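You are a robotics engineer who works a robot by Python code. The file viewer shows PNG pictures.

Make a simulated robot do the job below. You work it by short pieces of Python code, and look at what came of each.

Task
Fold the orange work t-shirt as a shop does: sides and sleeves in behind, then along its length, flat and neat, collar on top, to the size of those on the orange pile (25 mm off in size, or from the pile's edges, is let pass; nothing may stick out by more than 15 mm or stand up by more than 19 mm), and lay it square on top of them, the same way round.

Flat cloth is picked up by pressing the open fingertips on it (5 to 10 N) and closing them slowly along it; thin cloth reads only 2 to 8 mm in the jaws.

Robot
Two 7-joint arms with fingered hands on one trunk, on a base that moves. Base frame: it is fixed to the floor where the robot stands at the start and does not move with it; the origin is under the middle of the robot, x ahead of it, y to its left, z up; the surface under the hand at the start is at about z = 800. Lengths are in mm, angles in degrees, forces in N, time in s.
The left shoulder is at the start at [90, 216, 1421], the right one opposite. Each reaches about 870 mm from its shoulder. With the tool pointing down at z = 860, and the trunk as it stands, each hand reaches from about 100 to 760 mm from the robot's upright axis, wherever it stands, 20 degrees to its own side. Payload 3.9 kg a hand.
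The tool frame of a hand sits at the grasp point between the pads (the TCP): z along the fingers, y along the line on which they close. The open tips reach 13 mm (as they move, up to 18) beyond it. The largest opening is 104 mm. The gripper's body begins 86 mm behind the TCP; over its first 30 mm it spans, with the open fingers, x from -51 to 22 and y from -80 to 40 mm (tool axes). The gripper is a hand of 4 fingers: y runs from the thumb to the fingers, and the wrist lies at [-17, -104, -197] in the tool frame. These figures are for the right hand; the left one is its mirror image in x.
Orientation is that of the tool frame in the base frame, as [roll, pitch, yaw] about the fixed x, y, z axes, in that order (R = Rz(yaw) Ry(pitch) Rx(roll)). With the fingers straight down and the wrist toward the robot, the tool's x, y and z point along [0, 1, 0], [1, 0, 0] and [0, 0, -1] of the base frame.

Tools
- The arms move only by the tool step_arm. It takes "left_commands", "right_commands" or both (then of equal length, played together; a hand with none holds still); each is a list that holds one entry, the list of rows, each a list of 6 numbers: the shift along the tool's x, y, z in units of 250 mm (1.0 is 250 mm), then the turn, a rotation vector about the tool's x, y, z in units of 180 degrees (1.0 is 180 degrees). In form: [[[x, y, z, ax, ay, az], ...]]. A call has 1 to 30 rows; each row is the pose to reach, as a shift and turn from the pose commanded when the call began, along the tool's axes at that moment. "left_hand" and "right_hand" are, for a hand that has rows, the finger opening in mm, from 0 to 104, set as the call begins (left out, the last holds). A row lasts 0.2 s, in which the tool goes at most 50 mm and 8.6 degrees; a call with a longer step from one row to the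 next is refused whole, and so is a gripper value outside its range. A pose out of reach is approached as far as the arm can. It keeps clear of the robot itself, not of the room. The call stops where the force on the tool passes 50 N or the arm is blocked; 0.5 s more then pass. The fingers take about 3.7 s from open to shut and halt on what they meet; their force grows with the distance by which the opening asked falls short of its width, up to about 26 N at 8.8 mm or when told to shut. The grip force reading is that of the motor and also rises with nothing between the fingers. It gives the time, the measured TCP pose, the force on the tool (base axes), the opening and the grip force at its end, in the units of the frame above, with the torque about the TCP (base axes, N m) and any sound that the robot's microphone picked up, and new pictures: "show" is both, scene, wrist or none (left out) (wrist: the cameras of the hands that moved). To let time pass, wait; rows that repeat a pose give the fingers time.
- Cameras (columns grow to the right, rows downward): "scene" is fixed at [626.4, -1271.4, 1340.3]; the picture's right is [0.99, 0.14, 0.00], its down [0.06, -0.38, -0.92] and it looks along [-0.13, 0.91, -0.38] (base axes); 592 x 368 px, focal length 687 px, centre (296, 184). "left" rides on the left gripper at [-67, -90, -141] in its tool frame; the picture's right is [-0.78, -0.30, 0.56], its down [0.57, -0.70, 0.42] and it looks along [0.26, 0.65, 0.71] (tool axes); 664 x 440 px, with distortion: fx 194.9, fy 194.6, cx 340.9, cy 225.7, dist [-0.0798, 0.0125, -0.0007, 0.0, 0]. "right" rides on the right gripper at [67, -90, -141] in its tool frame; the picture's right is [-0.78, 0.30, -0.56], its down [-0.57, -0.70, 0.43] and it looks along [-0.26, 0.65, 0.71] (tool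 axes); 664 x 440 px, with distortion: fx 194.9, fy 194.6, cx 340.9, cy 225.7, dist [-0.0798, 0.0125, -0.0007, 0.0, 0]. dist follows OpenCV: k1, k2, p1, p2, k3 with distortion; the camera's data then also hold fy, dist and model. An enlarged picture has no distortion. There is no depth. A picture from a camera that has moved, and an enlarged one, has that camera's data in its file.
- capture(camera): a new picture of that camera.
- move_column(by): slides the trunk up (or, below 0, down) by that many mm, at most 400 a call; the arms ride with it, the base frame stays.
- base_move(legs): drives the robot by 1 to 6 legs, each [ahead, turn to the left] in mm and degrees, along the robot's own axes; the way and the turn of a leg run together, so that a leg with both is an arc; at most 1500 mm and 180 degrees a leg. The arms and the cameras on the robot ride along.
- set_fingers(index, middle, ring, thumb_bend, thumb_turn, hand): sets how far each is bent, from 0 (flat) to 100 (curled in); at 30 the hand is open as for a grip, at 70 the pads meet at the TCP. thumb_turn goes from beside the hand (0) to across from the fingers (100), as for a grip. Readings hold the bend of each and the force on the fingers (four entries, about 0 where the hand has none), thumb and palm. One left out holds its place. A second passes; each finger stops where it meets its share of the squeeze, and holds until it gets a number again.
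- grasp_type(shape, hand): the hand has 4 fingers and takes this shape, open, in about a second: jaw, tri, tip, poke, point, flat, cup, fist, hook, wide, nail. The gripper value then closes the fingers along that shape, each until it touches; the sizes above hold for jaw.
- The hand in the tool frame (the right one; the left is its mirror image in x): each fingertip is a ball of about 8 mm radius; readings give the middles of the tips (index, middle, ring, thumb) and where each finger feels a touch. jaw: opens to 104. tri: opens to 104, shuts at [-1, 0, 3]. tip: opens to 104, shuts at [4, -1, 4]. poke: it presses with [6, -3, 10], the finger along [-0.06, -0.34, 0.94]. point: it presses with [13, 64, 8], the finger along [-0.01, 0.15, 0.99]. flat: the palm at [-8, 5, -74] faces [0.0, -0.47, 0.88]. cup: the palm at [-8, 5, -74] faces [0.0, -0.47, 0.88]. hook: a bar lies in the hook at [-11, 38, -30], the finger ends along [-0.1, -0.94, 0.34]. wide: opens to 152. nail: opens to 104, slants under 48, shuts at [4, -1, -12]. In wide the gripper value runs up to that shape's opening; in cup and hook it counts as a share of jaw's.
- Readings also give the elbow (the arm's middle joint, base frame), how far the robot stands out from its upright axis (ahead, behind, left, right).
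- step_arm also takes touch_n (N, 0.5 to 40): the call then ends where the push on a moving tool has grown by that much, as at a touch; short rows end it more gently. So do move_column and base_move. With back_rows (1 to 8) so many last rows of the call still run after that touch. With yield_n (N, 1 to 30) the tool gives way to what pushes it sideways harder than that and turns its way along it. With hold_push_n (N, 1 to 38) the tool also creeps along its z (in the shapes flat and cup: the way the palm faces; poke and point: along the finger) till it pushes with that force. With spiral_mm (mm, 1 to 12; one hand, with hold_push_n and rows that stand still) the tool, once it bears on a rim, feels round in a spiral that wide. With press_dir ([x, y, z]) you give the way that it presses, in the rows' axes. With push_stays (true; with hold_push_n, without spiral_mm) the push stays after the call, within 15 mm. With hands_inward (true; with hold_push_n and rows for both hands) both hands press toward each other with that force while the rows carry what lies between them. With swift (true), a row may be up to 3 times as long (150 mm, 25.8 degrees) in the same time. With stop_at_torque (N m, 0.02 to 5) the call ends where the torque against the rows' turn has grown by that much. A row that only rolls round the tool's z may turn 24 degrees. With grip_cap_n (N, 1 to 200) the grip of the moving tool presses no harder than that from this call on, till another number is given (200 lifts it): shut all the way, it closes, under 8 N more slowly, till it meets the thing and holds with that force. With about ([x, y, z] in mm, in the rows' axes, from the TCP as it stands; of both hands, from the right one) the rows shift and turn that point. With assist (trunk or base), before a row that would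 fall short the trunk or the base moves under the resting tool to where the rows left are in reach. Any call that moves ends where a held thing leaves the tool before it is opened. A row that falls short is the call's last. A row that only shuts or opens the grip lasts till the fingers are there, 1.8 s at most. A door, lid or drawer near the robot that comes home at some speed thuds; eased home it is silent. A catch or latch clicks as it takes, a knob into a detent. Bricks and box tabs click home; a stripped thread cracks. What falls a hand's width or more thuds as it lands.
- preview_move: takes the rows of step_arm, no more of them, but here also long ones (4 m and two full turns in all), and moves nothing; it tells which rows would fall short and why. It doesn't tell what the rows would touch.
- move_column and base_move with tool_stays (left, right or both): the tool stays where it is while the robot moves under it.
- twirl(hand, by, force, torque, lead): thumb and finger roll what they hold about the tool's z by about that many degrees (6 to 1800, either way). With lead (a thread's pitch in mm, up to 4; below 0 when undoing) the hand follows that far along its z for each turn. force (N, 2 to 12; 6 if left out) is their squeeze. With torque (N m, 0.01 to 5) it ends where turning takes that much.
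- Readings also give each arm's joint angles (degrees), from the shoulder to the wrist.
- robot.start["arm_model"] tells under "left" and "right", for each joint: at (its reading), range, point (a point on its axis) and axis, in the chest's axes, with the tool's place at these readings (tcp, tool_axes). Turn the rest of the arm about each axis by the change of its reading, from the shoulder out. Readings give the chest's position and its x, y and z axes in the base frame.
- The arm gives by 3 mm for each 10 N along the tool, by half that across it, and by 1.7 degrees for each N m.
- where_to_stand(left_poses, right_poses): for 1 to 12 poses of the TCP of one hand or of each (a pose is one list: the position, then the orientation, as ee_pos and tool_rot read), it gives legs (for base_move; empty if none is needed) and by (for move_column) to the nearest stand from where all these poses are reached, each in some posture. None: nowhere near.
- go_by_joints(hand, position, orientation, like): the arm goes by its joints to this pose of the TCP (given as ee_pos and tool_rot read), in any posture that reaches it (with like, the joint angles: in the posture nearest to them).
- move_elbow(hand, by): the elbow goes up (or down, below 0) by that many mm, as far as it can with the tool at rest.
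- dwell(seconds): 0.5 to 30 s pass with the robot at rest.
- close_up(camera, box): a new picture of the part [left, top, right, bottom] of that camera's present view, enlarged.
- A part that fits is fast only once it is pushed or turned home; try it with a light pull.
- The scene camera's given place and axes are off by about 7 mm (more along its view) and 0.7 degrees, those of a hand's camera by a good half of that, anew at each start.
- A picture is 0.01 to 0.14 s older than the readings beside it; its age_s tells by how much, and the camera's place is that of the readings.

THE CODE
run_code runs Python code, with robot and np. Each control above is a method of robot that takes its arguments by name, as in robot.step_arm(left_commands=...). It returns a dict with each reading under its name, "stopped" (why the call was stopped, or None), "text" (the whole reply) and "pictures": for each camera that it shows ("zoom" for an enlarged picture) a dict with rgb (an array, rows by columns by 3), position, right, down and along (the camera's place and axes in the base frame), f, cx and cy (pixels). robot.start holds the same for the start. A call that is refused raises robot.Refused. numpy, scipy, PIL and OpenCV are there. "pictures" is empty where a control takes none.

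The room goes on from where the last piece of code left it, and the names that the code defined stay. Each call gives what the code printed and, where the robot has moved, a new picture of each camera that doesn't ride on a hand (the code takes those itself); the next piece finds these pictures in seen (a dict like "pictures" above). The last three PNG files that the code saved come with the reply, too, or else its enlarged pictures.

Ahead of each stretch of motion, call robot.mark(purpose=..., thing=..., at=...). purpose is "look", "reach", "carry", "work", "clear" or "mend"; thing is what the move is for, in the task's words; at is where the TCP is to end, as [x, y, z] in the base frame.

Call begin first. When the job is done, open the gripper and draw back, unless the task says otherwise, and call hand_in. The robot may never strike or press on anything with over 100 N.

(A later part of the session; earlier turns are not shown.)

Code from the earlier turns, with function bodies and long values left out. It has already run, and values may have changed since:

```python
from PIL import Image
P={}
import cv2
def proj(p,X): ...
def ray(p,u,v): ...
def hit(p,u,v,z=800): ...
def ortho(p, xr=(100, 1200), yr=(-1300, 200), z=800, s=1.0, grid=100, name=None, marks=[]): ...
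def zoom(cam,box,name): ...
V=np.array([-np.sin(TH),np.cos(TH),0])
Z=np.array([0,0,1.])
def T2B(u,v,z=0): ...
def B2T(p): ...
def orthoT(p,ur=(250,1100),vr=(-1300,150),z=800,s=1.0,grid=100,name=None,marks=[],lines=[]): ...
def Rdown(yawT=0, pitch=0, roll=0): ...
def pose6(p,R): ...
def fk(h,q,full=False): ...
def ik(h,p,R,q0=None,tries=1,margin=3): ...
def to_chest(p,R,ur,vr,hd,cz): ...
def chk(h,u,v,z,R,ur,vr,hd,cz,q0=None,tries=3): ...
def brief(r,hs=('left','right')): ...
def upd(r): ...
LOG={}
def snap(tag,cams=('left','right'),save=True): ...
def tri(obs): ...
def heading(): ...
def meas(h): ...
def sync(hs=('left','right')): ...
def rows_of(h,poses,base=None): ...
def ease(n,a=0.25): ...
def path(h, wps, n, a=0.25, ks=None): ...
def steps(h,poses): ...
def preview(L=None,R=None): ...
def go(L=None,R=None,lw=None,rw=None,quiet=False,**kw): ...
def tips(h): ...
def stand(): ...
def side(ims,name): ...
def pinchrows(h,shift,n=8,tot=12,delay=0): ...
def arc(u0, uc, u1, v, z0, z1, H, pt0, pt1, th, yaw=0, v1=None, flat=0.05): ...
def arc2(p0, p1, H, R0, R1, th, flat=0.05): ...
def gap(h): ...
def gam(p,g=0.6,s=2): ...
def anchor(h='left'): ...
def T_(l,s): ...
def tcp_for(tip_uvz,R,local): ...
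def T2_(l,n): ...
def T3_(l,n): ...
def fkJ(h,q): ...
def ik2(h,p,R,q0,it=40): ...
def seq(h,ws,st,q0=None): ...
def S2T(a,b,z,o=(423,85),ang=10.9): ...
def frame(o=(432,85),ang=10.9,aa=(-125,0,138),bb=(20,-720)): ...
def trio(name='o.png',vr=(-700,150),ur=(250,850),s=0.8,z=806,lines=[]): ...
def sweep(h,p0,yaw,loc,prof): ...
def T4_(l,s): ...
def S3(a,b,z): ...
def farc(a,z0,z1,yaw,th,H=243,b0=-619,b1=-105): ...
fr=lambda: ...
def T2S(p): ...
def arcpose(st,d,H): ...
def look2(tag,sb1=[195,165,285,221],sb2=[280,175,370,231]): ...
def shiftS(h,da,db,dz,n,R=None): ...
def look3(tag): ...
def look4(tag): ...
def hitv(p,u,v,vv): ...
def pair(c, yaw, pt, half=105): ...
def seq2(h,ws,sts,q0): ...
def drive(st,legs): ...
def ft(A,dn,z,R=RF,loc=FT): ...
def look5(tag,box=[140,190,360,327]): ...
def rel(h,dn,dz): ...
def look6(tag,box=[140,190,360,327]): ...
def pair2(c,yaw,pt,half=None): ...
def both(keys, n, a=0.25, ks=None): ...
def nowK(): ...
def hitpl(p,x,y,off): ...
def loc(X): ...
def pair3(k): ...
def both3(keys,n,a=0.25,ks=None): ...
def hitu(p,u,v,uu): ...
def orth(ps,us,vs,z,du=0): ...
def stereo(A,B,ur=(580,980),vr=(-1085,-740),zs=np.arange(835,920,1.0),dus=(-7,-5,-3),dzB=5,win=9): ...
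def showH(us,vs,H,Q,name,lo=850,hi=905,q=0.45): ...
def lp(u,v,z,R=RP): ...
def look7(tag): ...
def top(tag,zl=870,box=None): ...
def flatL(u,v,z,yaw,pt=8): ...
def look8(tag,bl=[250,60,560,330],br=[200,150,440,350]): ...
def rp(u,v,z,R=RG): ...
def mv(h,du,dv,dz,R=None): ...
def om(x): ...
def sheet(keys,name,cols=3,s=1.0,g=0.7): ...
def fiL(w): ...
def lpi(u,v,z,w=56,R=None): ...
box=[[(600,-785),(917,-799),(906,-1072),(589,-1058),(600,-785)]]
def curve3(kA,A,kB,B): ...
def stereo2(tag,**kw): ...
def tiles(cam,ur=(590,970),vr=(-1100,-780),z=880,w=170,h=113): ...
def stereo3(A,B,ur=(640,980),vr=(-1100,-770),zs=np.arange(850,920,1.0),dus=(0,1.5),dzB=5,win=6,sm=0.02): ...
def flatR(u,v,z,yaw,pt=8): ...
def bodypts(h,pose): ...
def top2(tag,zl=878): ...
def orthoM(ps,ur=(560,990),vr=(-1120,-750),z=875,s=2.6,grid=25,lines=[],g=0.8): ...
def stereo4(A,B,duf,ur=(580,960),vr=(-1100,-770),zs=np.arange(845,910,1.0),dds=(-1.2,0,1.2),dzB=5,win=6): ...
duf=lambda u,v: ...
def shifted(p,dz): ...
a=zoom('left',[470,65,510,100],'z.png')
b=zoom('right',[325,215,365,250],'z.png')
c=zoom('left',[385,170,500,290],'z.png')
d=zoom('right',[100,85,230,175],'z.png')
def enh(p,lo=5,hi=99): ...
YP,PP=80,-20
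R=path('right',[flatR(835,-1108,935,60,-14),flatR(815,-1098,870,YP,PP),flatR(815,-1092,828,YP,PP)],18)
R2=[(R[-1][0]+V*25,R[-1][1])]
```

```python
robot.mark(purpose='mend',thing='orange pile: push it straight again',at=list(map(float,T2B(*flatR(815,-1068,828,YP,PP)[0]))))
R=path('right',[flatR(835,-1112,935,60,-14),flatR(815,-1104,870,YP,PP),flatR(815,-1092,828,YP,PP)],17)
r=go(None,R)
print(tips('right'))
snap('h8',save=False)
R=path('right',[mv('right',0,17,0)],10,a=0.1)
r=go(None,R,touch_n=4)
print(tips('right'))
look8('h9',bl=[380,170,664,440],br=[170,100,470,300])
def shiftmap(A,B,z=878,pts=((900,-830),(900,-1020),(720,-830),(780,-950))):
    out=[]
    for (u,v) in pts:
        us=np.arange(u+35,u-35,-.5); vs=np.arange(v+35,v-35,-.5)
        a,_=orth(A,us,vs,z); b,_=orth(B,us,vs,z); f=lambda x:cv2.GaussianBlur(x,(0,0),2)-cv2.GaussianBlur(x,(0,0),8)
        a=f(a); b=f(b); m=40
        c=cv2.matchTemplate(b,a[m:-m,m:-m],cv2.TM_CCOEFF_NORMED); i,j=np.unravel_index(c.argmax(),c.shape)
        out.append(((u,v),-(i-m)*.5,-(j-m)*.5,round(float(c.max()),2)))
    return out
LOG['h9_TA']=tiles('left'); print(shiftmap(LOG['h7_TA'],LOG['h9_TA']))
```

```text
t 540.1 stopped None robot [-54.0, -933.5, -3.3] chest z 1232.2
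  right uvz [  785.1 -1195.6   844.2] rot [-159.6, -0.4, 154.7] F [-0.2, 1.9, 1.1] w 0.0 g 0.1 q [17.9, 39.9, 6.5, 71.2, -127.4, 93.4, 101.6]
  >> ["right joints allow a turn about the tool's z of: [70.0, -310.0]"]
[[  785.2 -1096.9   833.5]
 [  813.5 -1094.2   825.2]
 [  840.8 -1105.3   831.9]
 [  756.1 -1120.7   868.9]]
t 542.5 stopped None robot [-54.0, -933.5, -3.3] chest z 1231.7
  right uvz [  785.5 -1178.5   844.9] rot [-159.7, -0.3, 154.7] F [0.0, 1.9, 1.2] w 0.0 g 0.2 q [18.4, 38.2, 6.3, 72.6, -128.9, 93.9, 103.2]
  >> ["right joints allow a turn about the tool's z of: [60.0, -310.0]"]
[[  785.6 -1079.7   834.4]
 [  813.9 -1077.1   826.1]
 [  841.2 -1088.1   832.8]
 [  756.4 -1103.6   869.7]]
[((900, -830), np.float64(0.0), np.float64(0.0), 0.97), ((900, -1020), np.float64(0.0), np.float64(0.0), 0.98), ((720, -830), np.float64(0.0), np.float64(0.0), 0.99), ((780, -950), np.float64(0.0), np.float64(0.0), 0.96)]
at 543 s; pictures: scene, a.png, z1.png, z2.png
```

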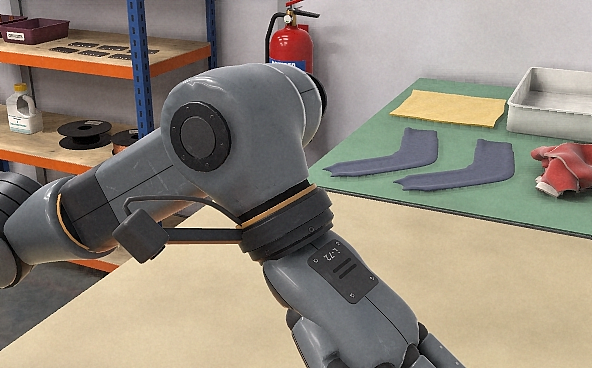

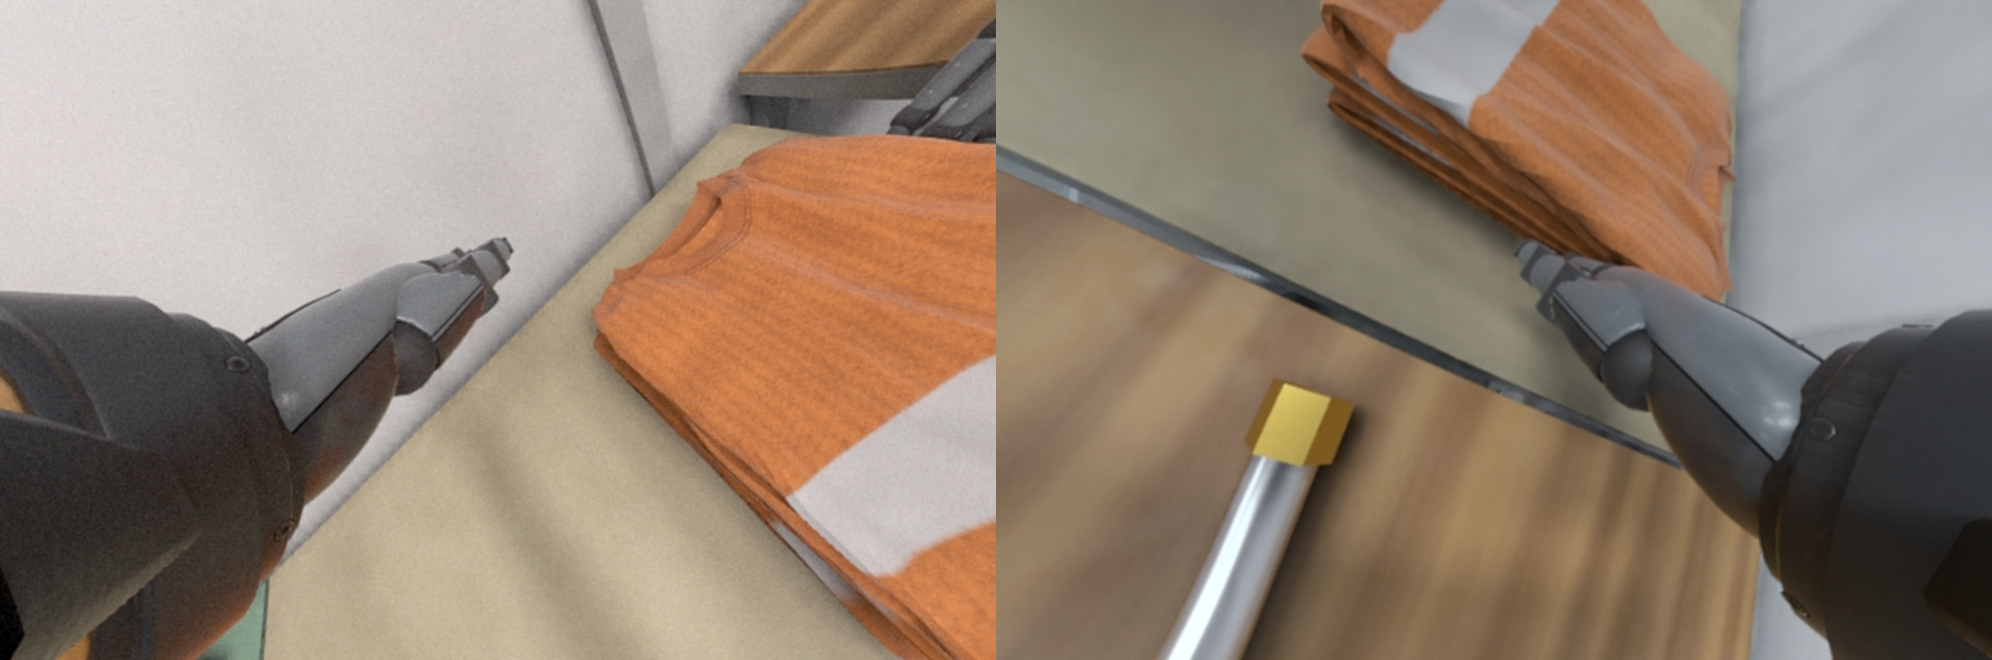

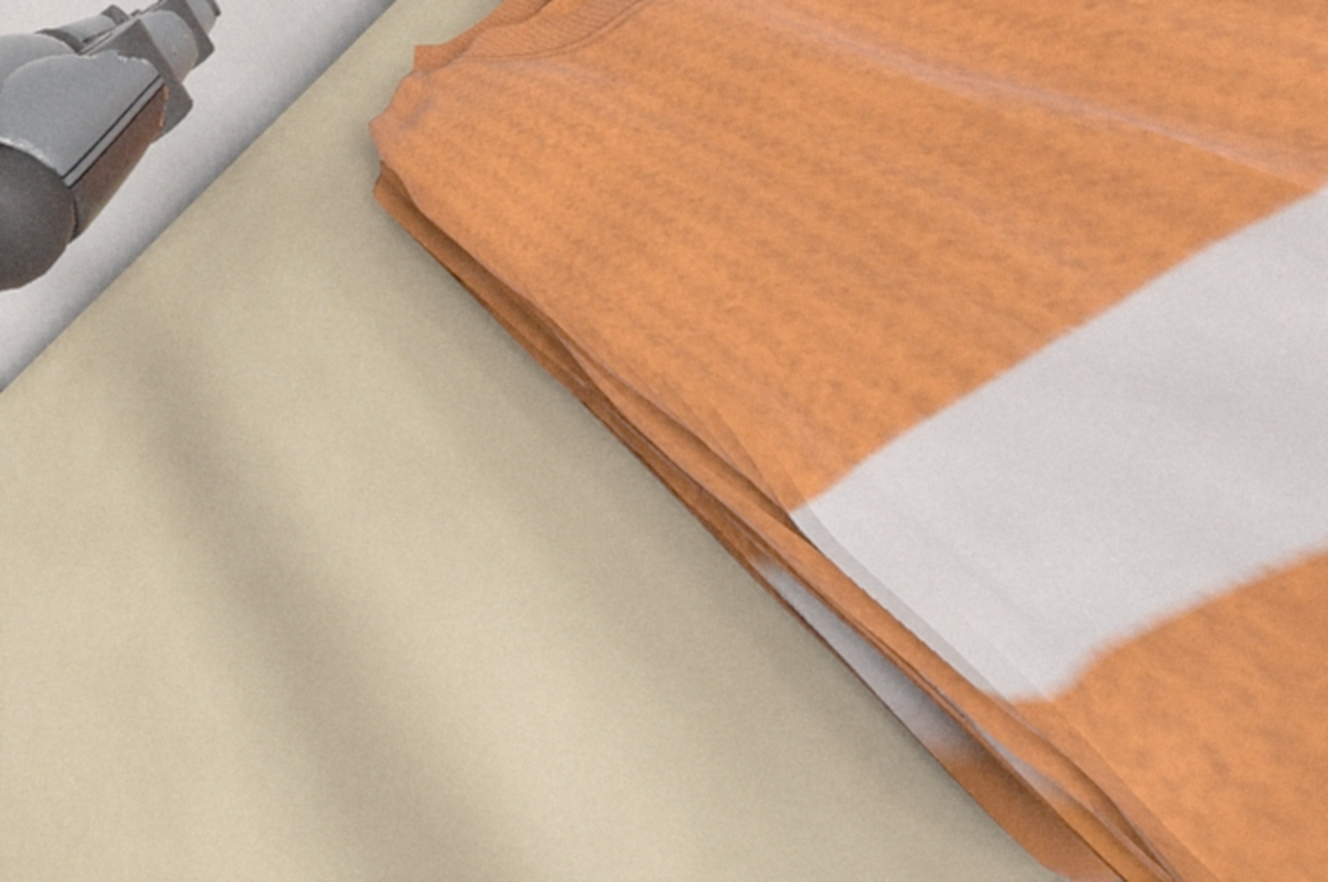

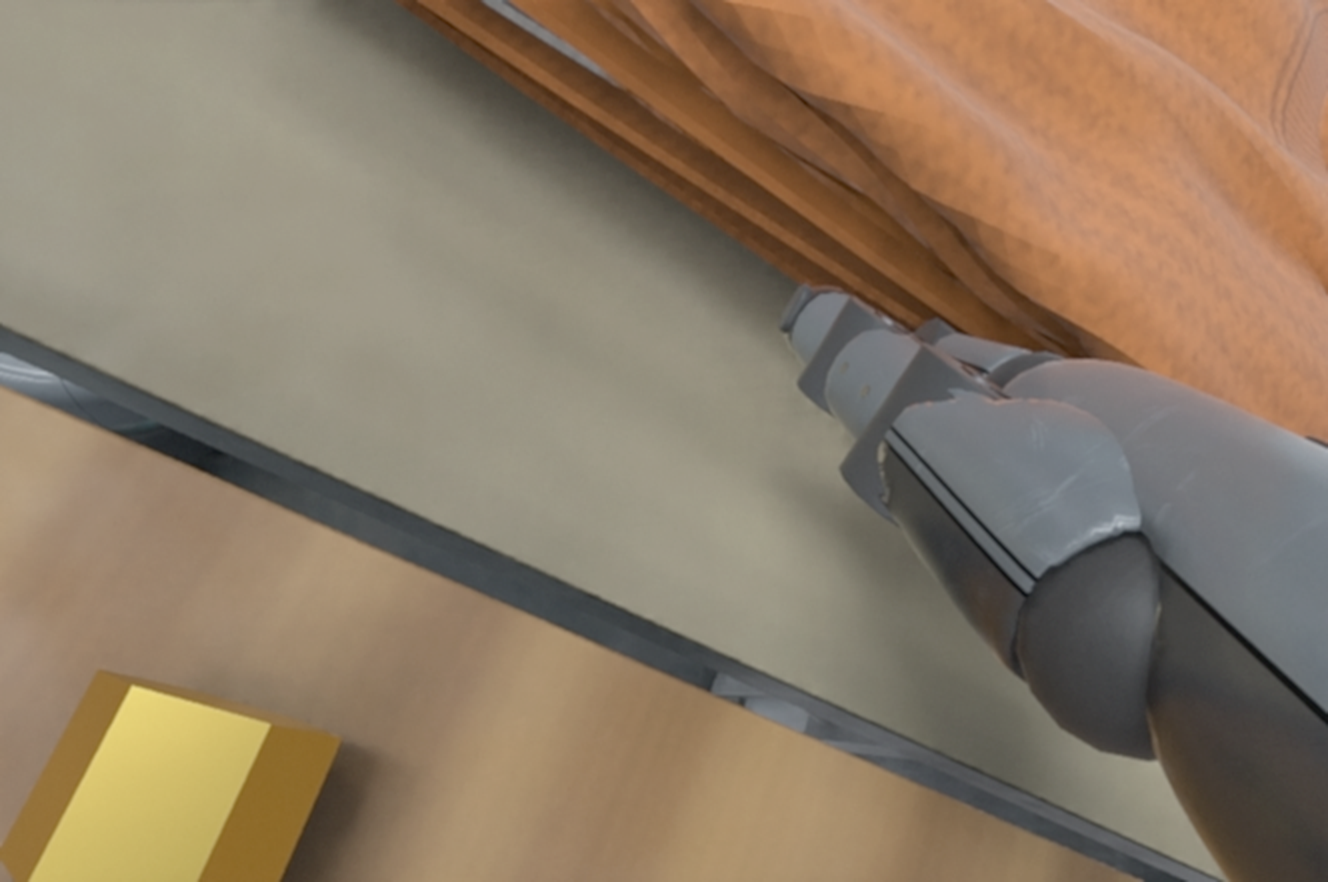

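```python
R=path('right',[mv('right',0,12,0)],8,a=0.15)
r=go(None,R,touch_n=8)
print(tips('right'))
look8('i0',bl=[380,170,664,440],br=[170,100,470,300])
LOG['i0_TA']=tiles('left'); print(shiftmap(LOG['h7_TA'],LOG['i0_TA']))
side([orthoM(LOG['h7_TA'],z=850,lines=box,ur=(620,990),vr=(-1000,-750)),orthoM(LOG['i0_TA'],z=850,lines=box,ur=(620,990),vr=(-1000,-750))],'z1.png')
```

```text
t 544.3 stopped None robot [-54.0, -933.5, -3.3] chest z 1231.7
  right uvz [  785.1 -1167.2   844.1] rot [-159.7, -0.3, 154.7] F [-0.3, 2.0, 1.2] w 0.0 g 0.1 q [18.6, 37.5, 5.4, 73.3, -129.3, 93.7, 104.5]
  >> ["right joints allow a turn about the tool's z of: [60.0, -310.0]"]
[[  785.3 -1068.4   833.6]
 [  813.6 -1065.8   825.3]
 [  840.9 -1076.8   832. ]
 [  756.1 -1092.3   868.9]]
[((900, -830), np.float64(0.0), np.float64(0.0), 0.96), ((900, -1020), np.float64(0.5), np.float64(0.0), 0.95), ((720, -830), np.float64(0.0), np.float64(0.0), 0.98), ((780, -950), np.float64(0.0), np.float64(0.0), 0.96)]
at 544 s; pictures: scene, a.png, z2.png, z1.png
```

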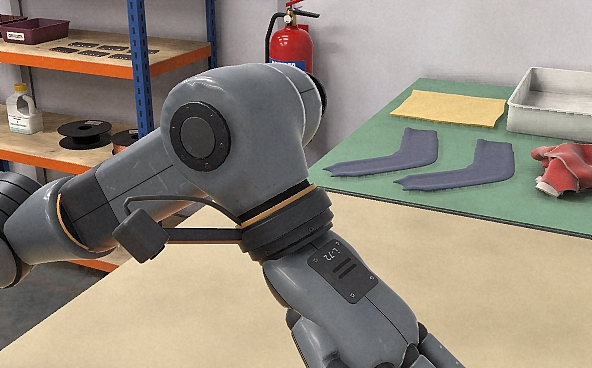

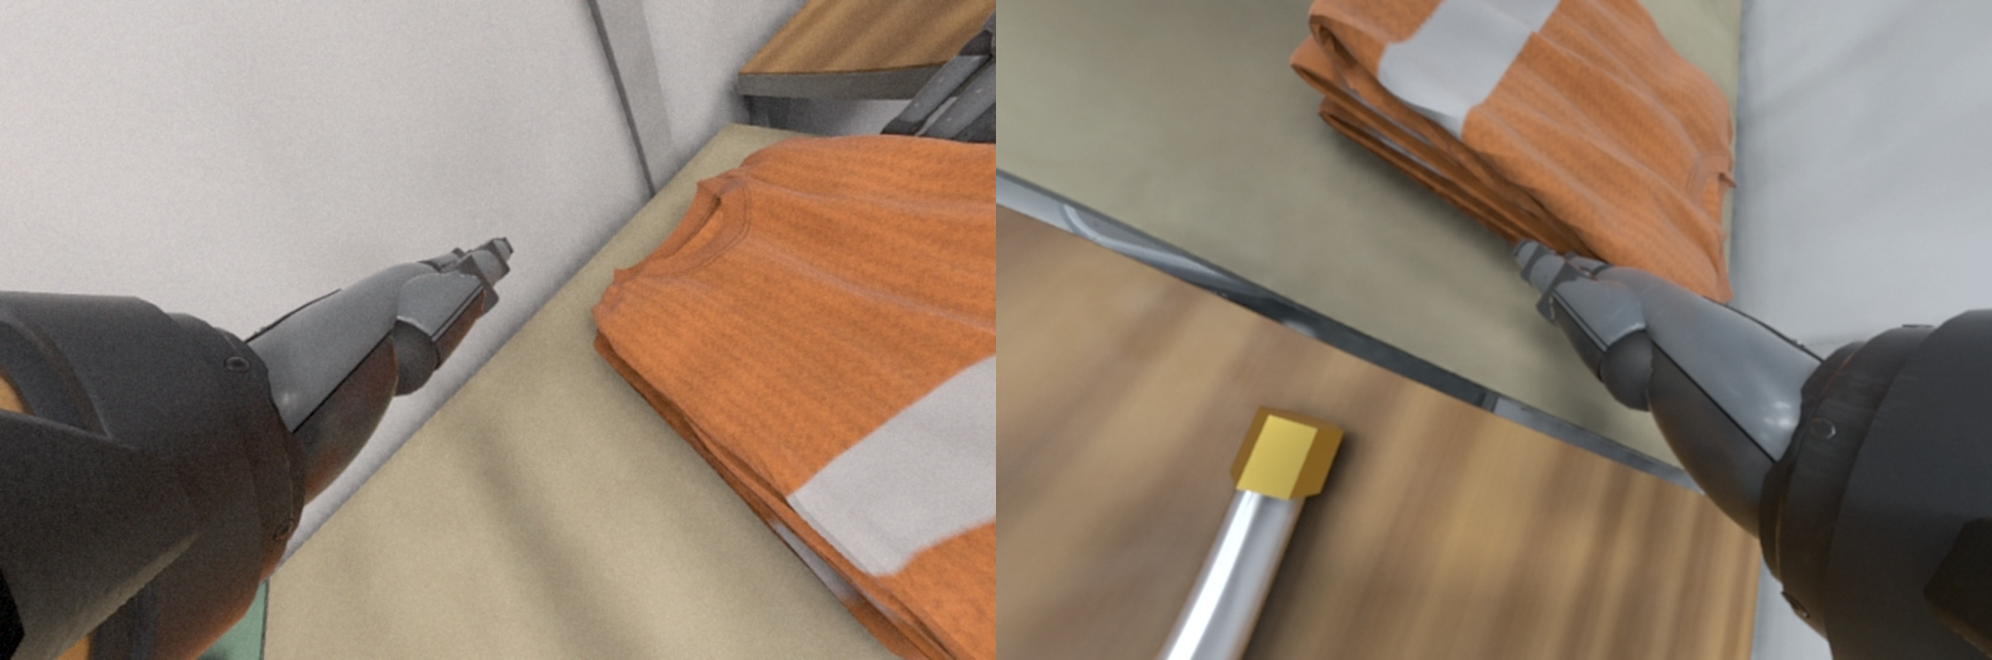

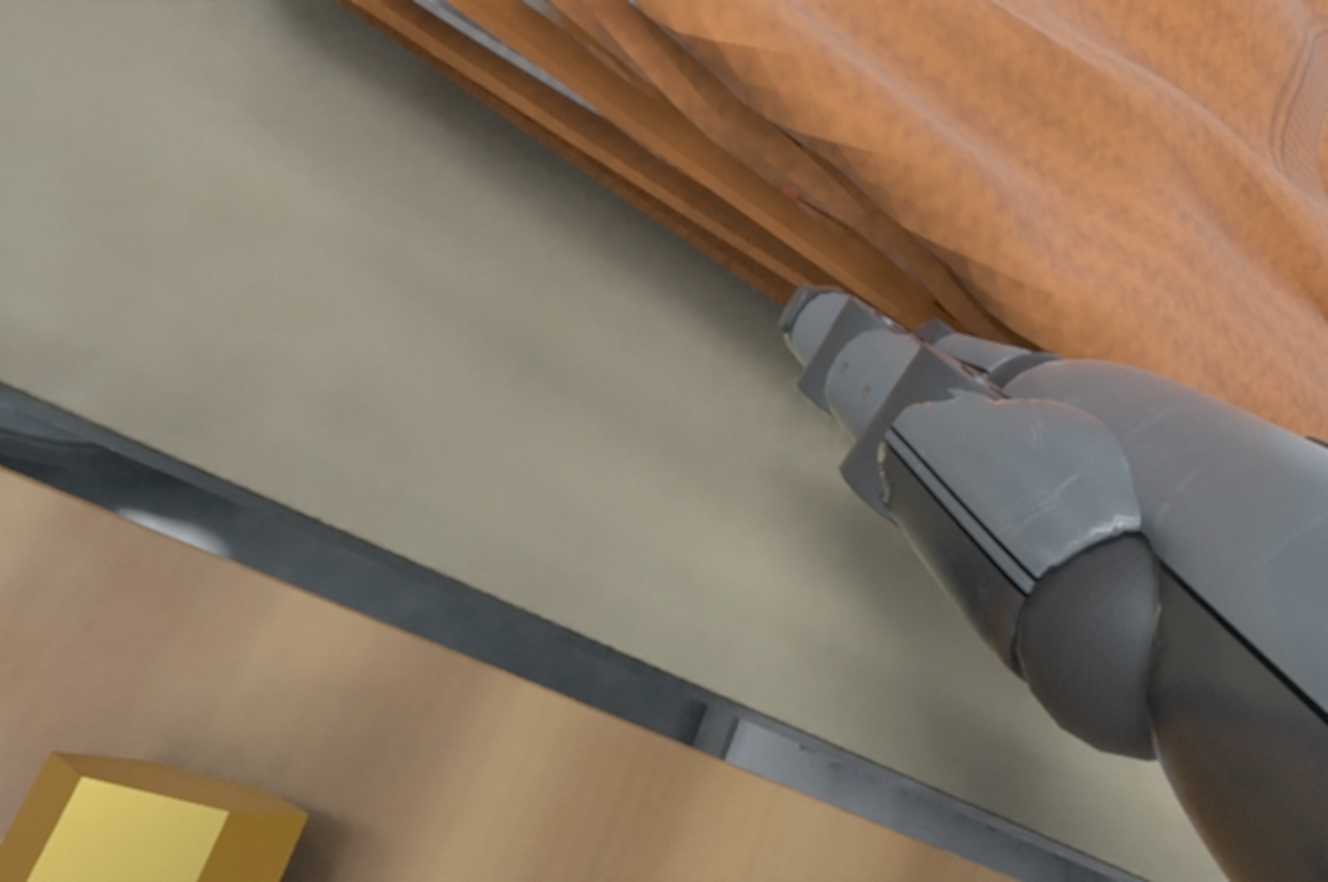

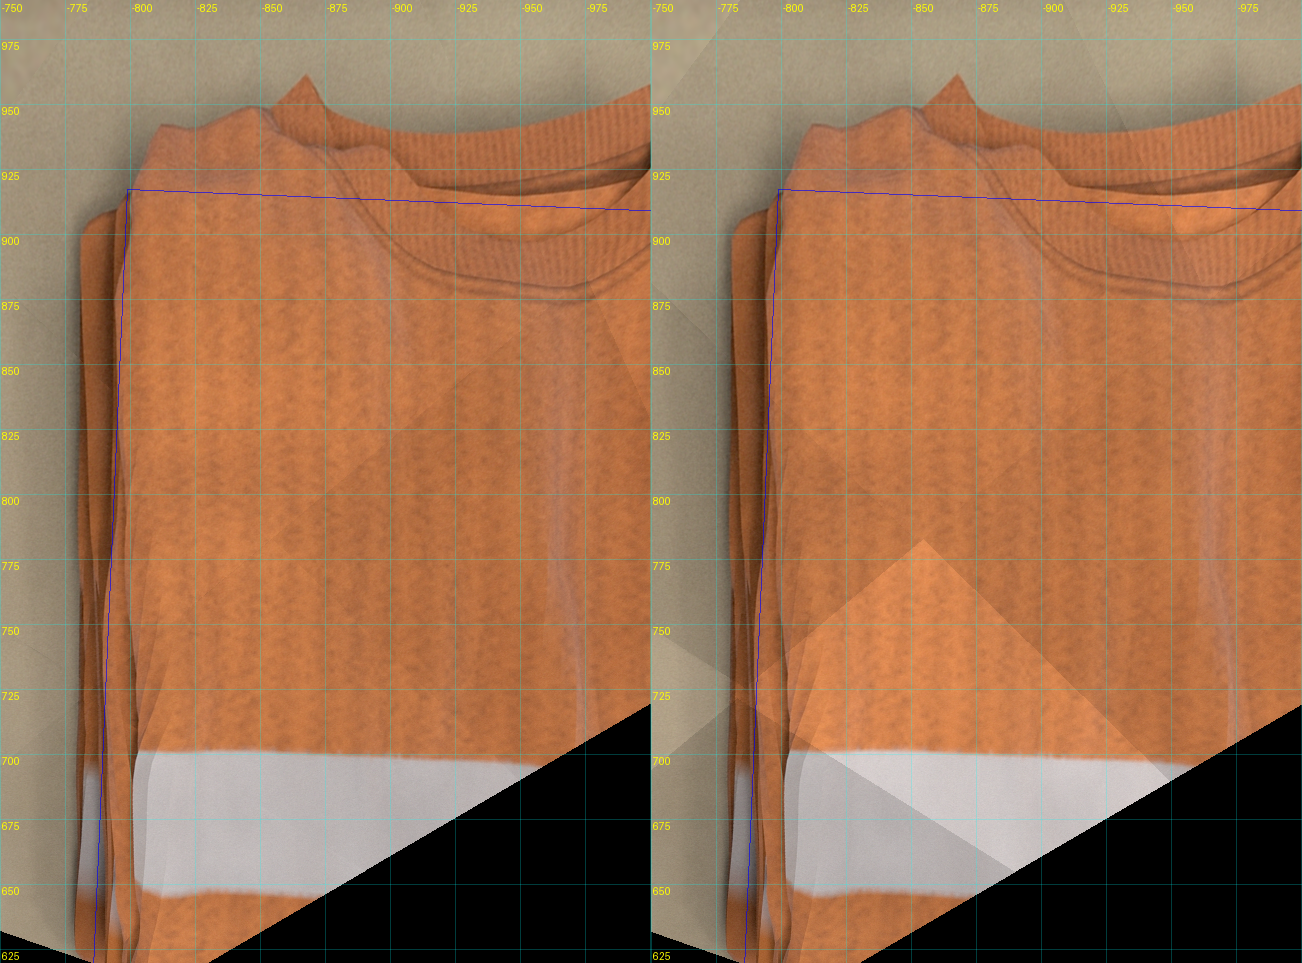

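```python
z=zoom('right',[190,0,400,190],'z.png'); LOG['i0_z']=z; gam(z,0.6,2).save('z1.png')
print(B2T(z['position']).round(), B2T(LOG['h4_right']['position']).round(), B2T(LOG['g8_right']['position']).round())
gam(LOG['g4_r'],0.55,2).save('z2.png')
side([orthoM([LOG['i0_right'],z],ur=(570,930),vr=(-1100,-1010),z=zz,s=3,lines=box,g=0.6) for zz in (810,818,828,837,847,856)],'a.png')
```

```text
[  714. -1192.  1008.] [  665. -1138.   934.] [  547. -1133.   906.]
at 544 s; pictures: z1.png, z2.png, a.png
```

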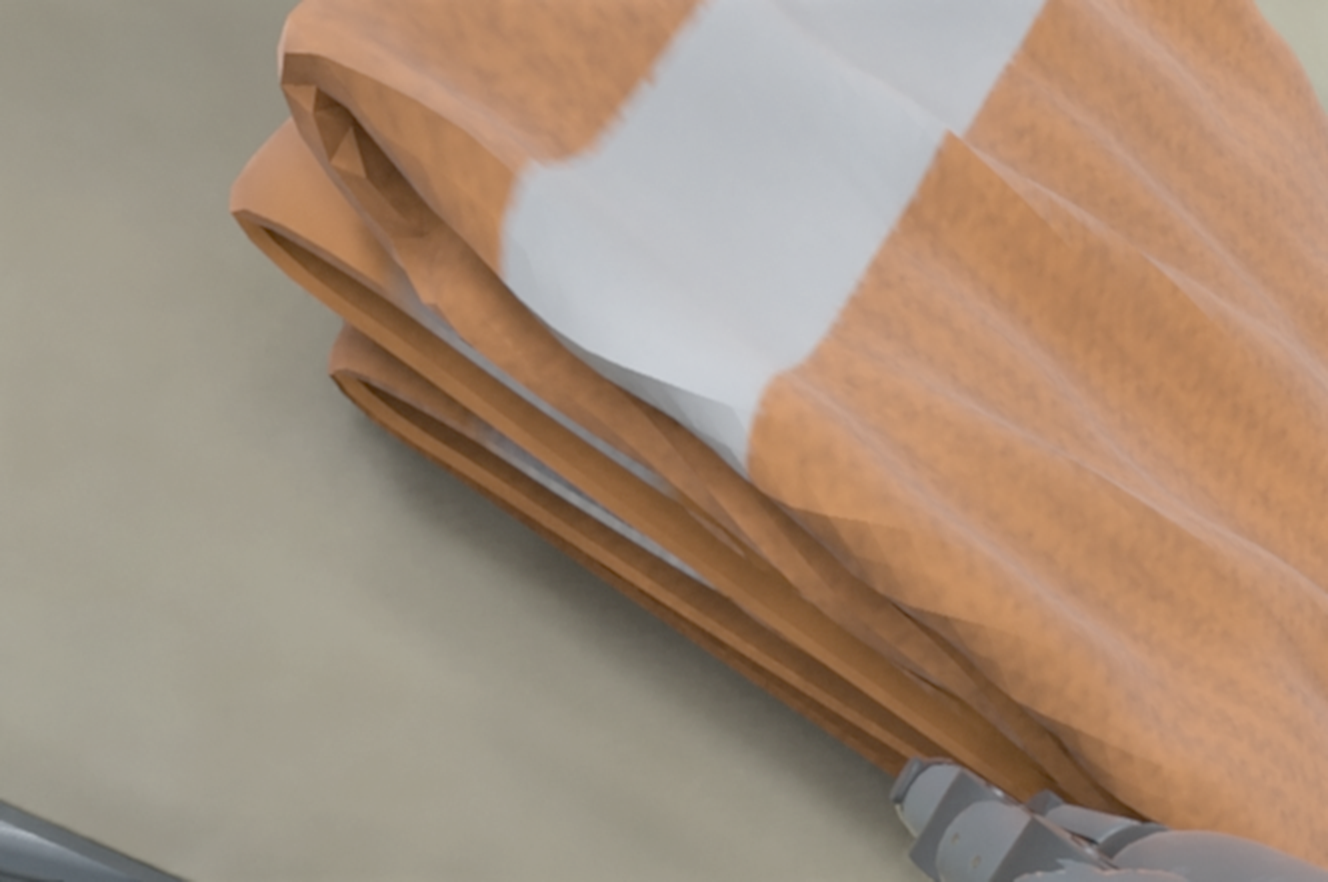

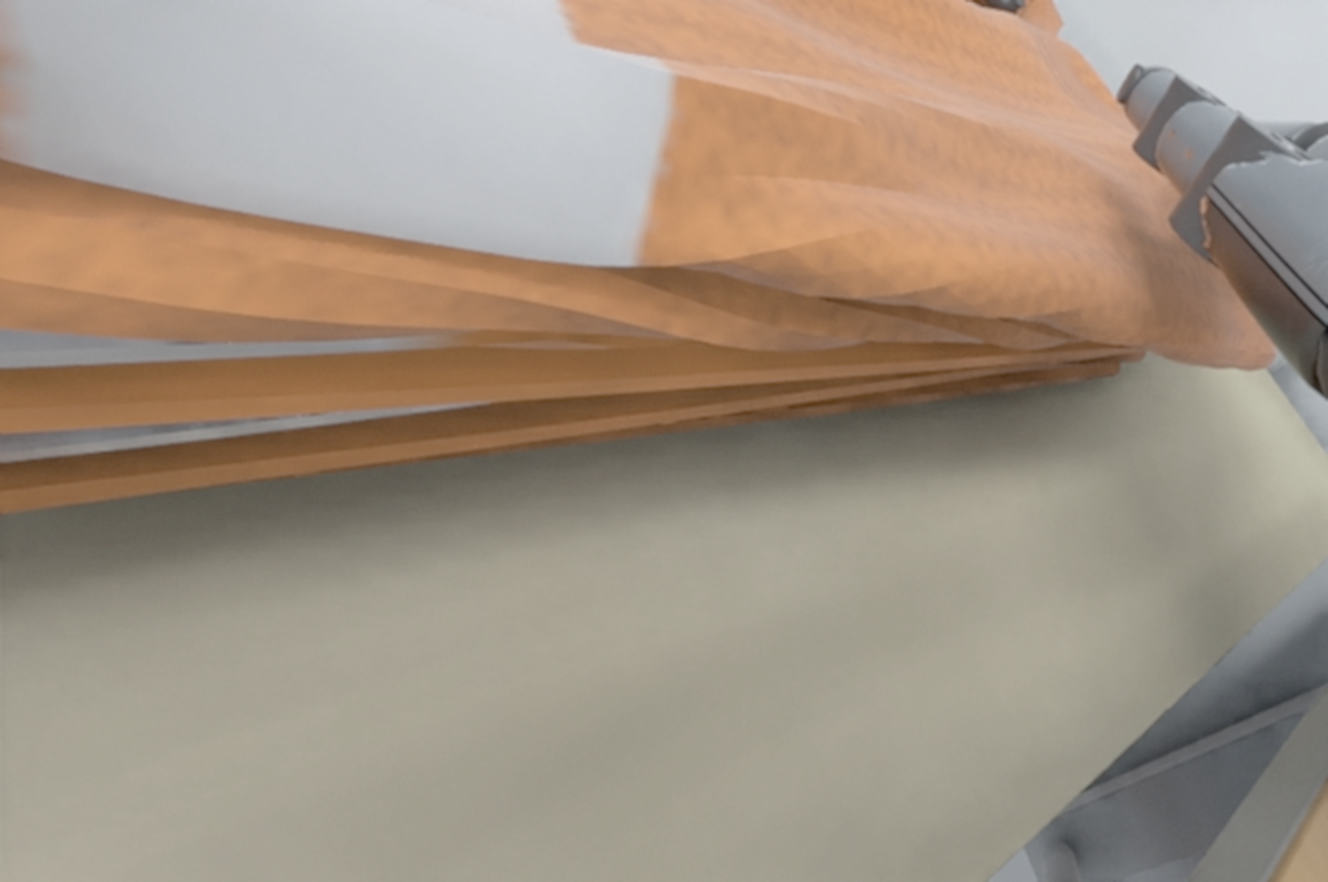

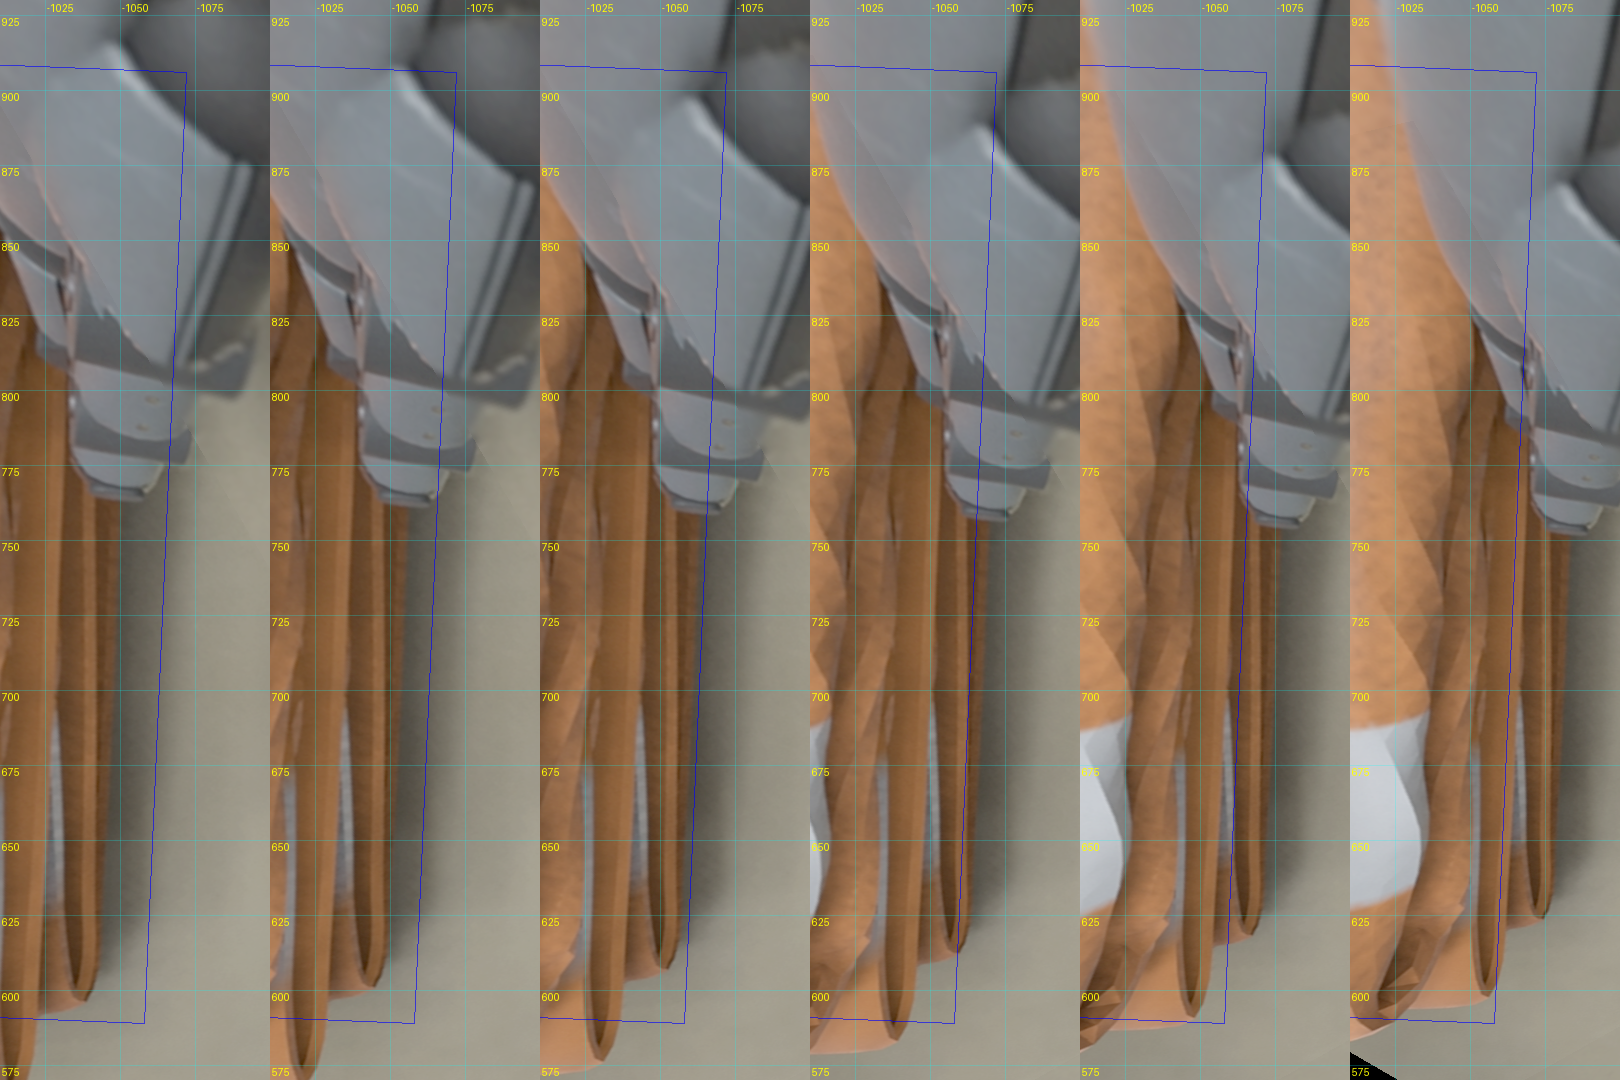

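```python
R=path('right',[mv('right',0,12,0)],8,a=0.15)
r=go(None,R,touch_n=8)
print(tips('right'))
look8('i1',bl=[380,170,664,440],br=[190,0,500,300])
LOG['i1_TA']=tiles('left'); print(shiftmap(LOG['h7_TA'],LOG['i1_TA']))
side([orthoM(LOG['h7_TA'],z=850,lines=box,ur=(620,990),vr=(-1120,-750)),orthoM(LOG['i1_TA'],z=850,lines=box,ur=(620,990),vr=(-1120,-750))],'z1.png')
```

```text
t 546.4 stopped None robot [-54.0, -933.5, -3.3] chest z 1231.7
  right uvz [  785.2 -1155.2   843.8] rot [-159.5, -0.3, 154.5] F [-0.3, 0.0, 0.5] w 0.0 g 0.1 q [19.0, 36.8, 4.4, 74.1, -129.8, 93.6, 106.2]
  >> ["right joints allow a turn about the tool's z of: [60.0, -310.0]"]
[[  785.6 -1056.4   832.9]
 [  815.  -1052.6   824.5]
 [  841.2 -1065.    831.4]
 [  756.4 -1080.1   868.3]]
[((900, -830), np.float64(-3.0), np.float64(13.5), 0.95), ((900, -1020), np.float64(0.5), np.float64(13.5), 0.91), ((720, -830), np.float64(-3.0), np.float64(10.0), 0.96), ((780, -950), np.float64(-0.5), np.float64(11.0), 0.94)]
at 546 s; pictures: scene, a.png, z2.png, z1.png
```

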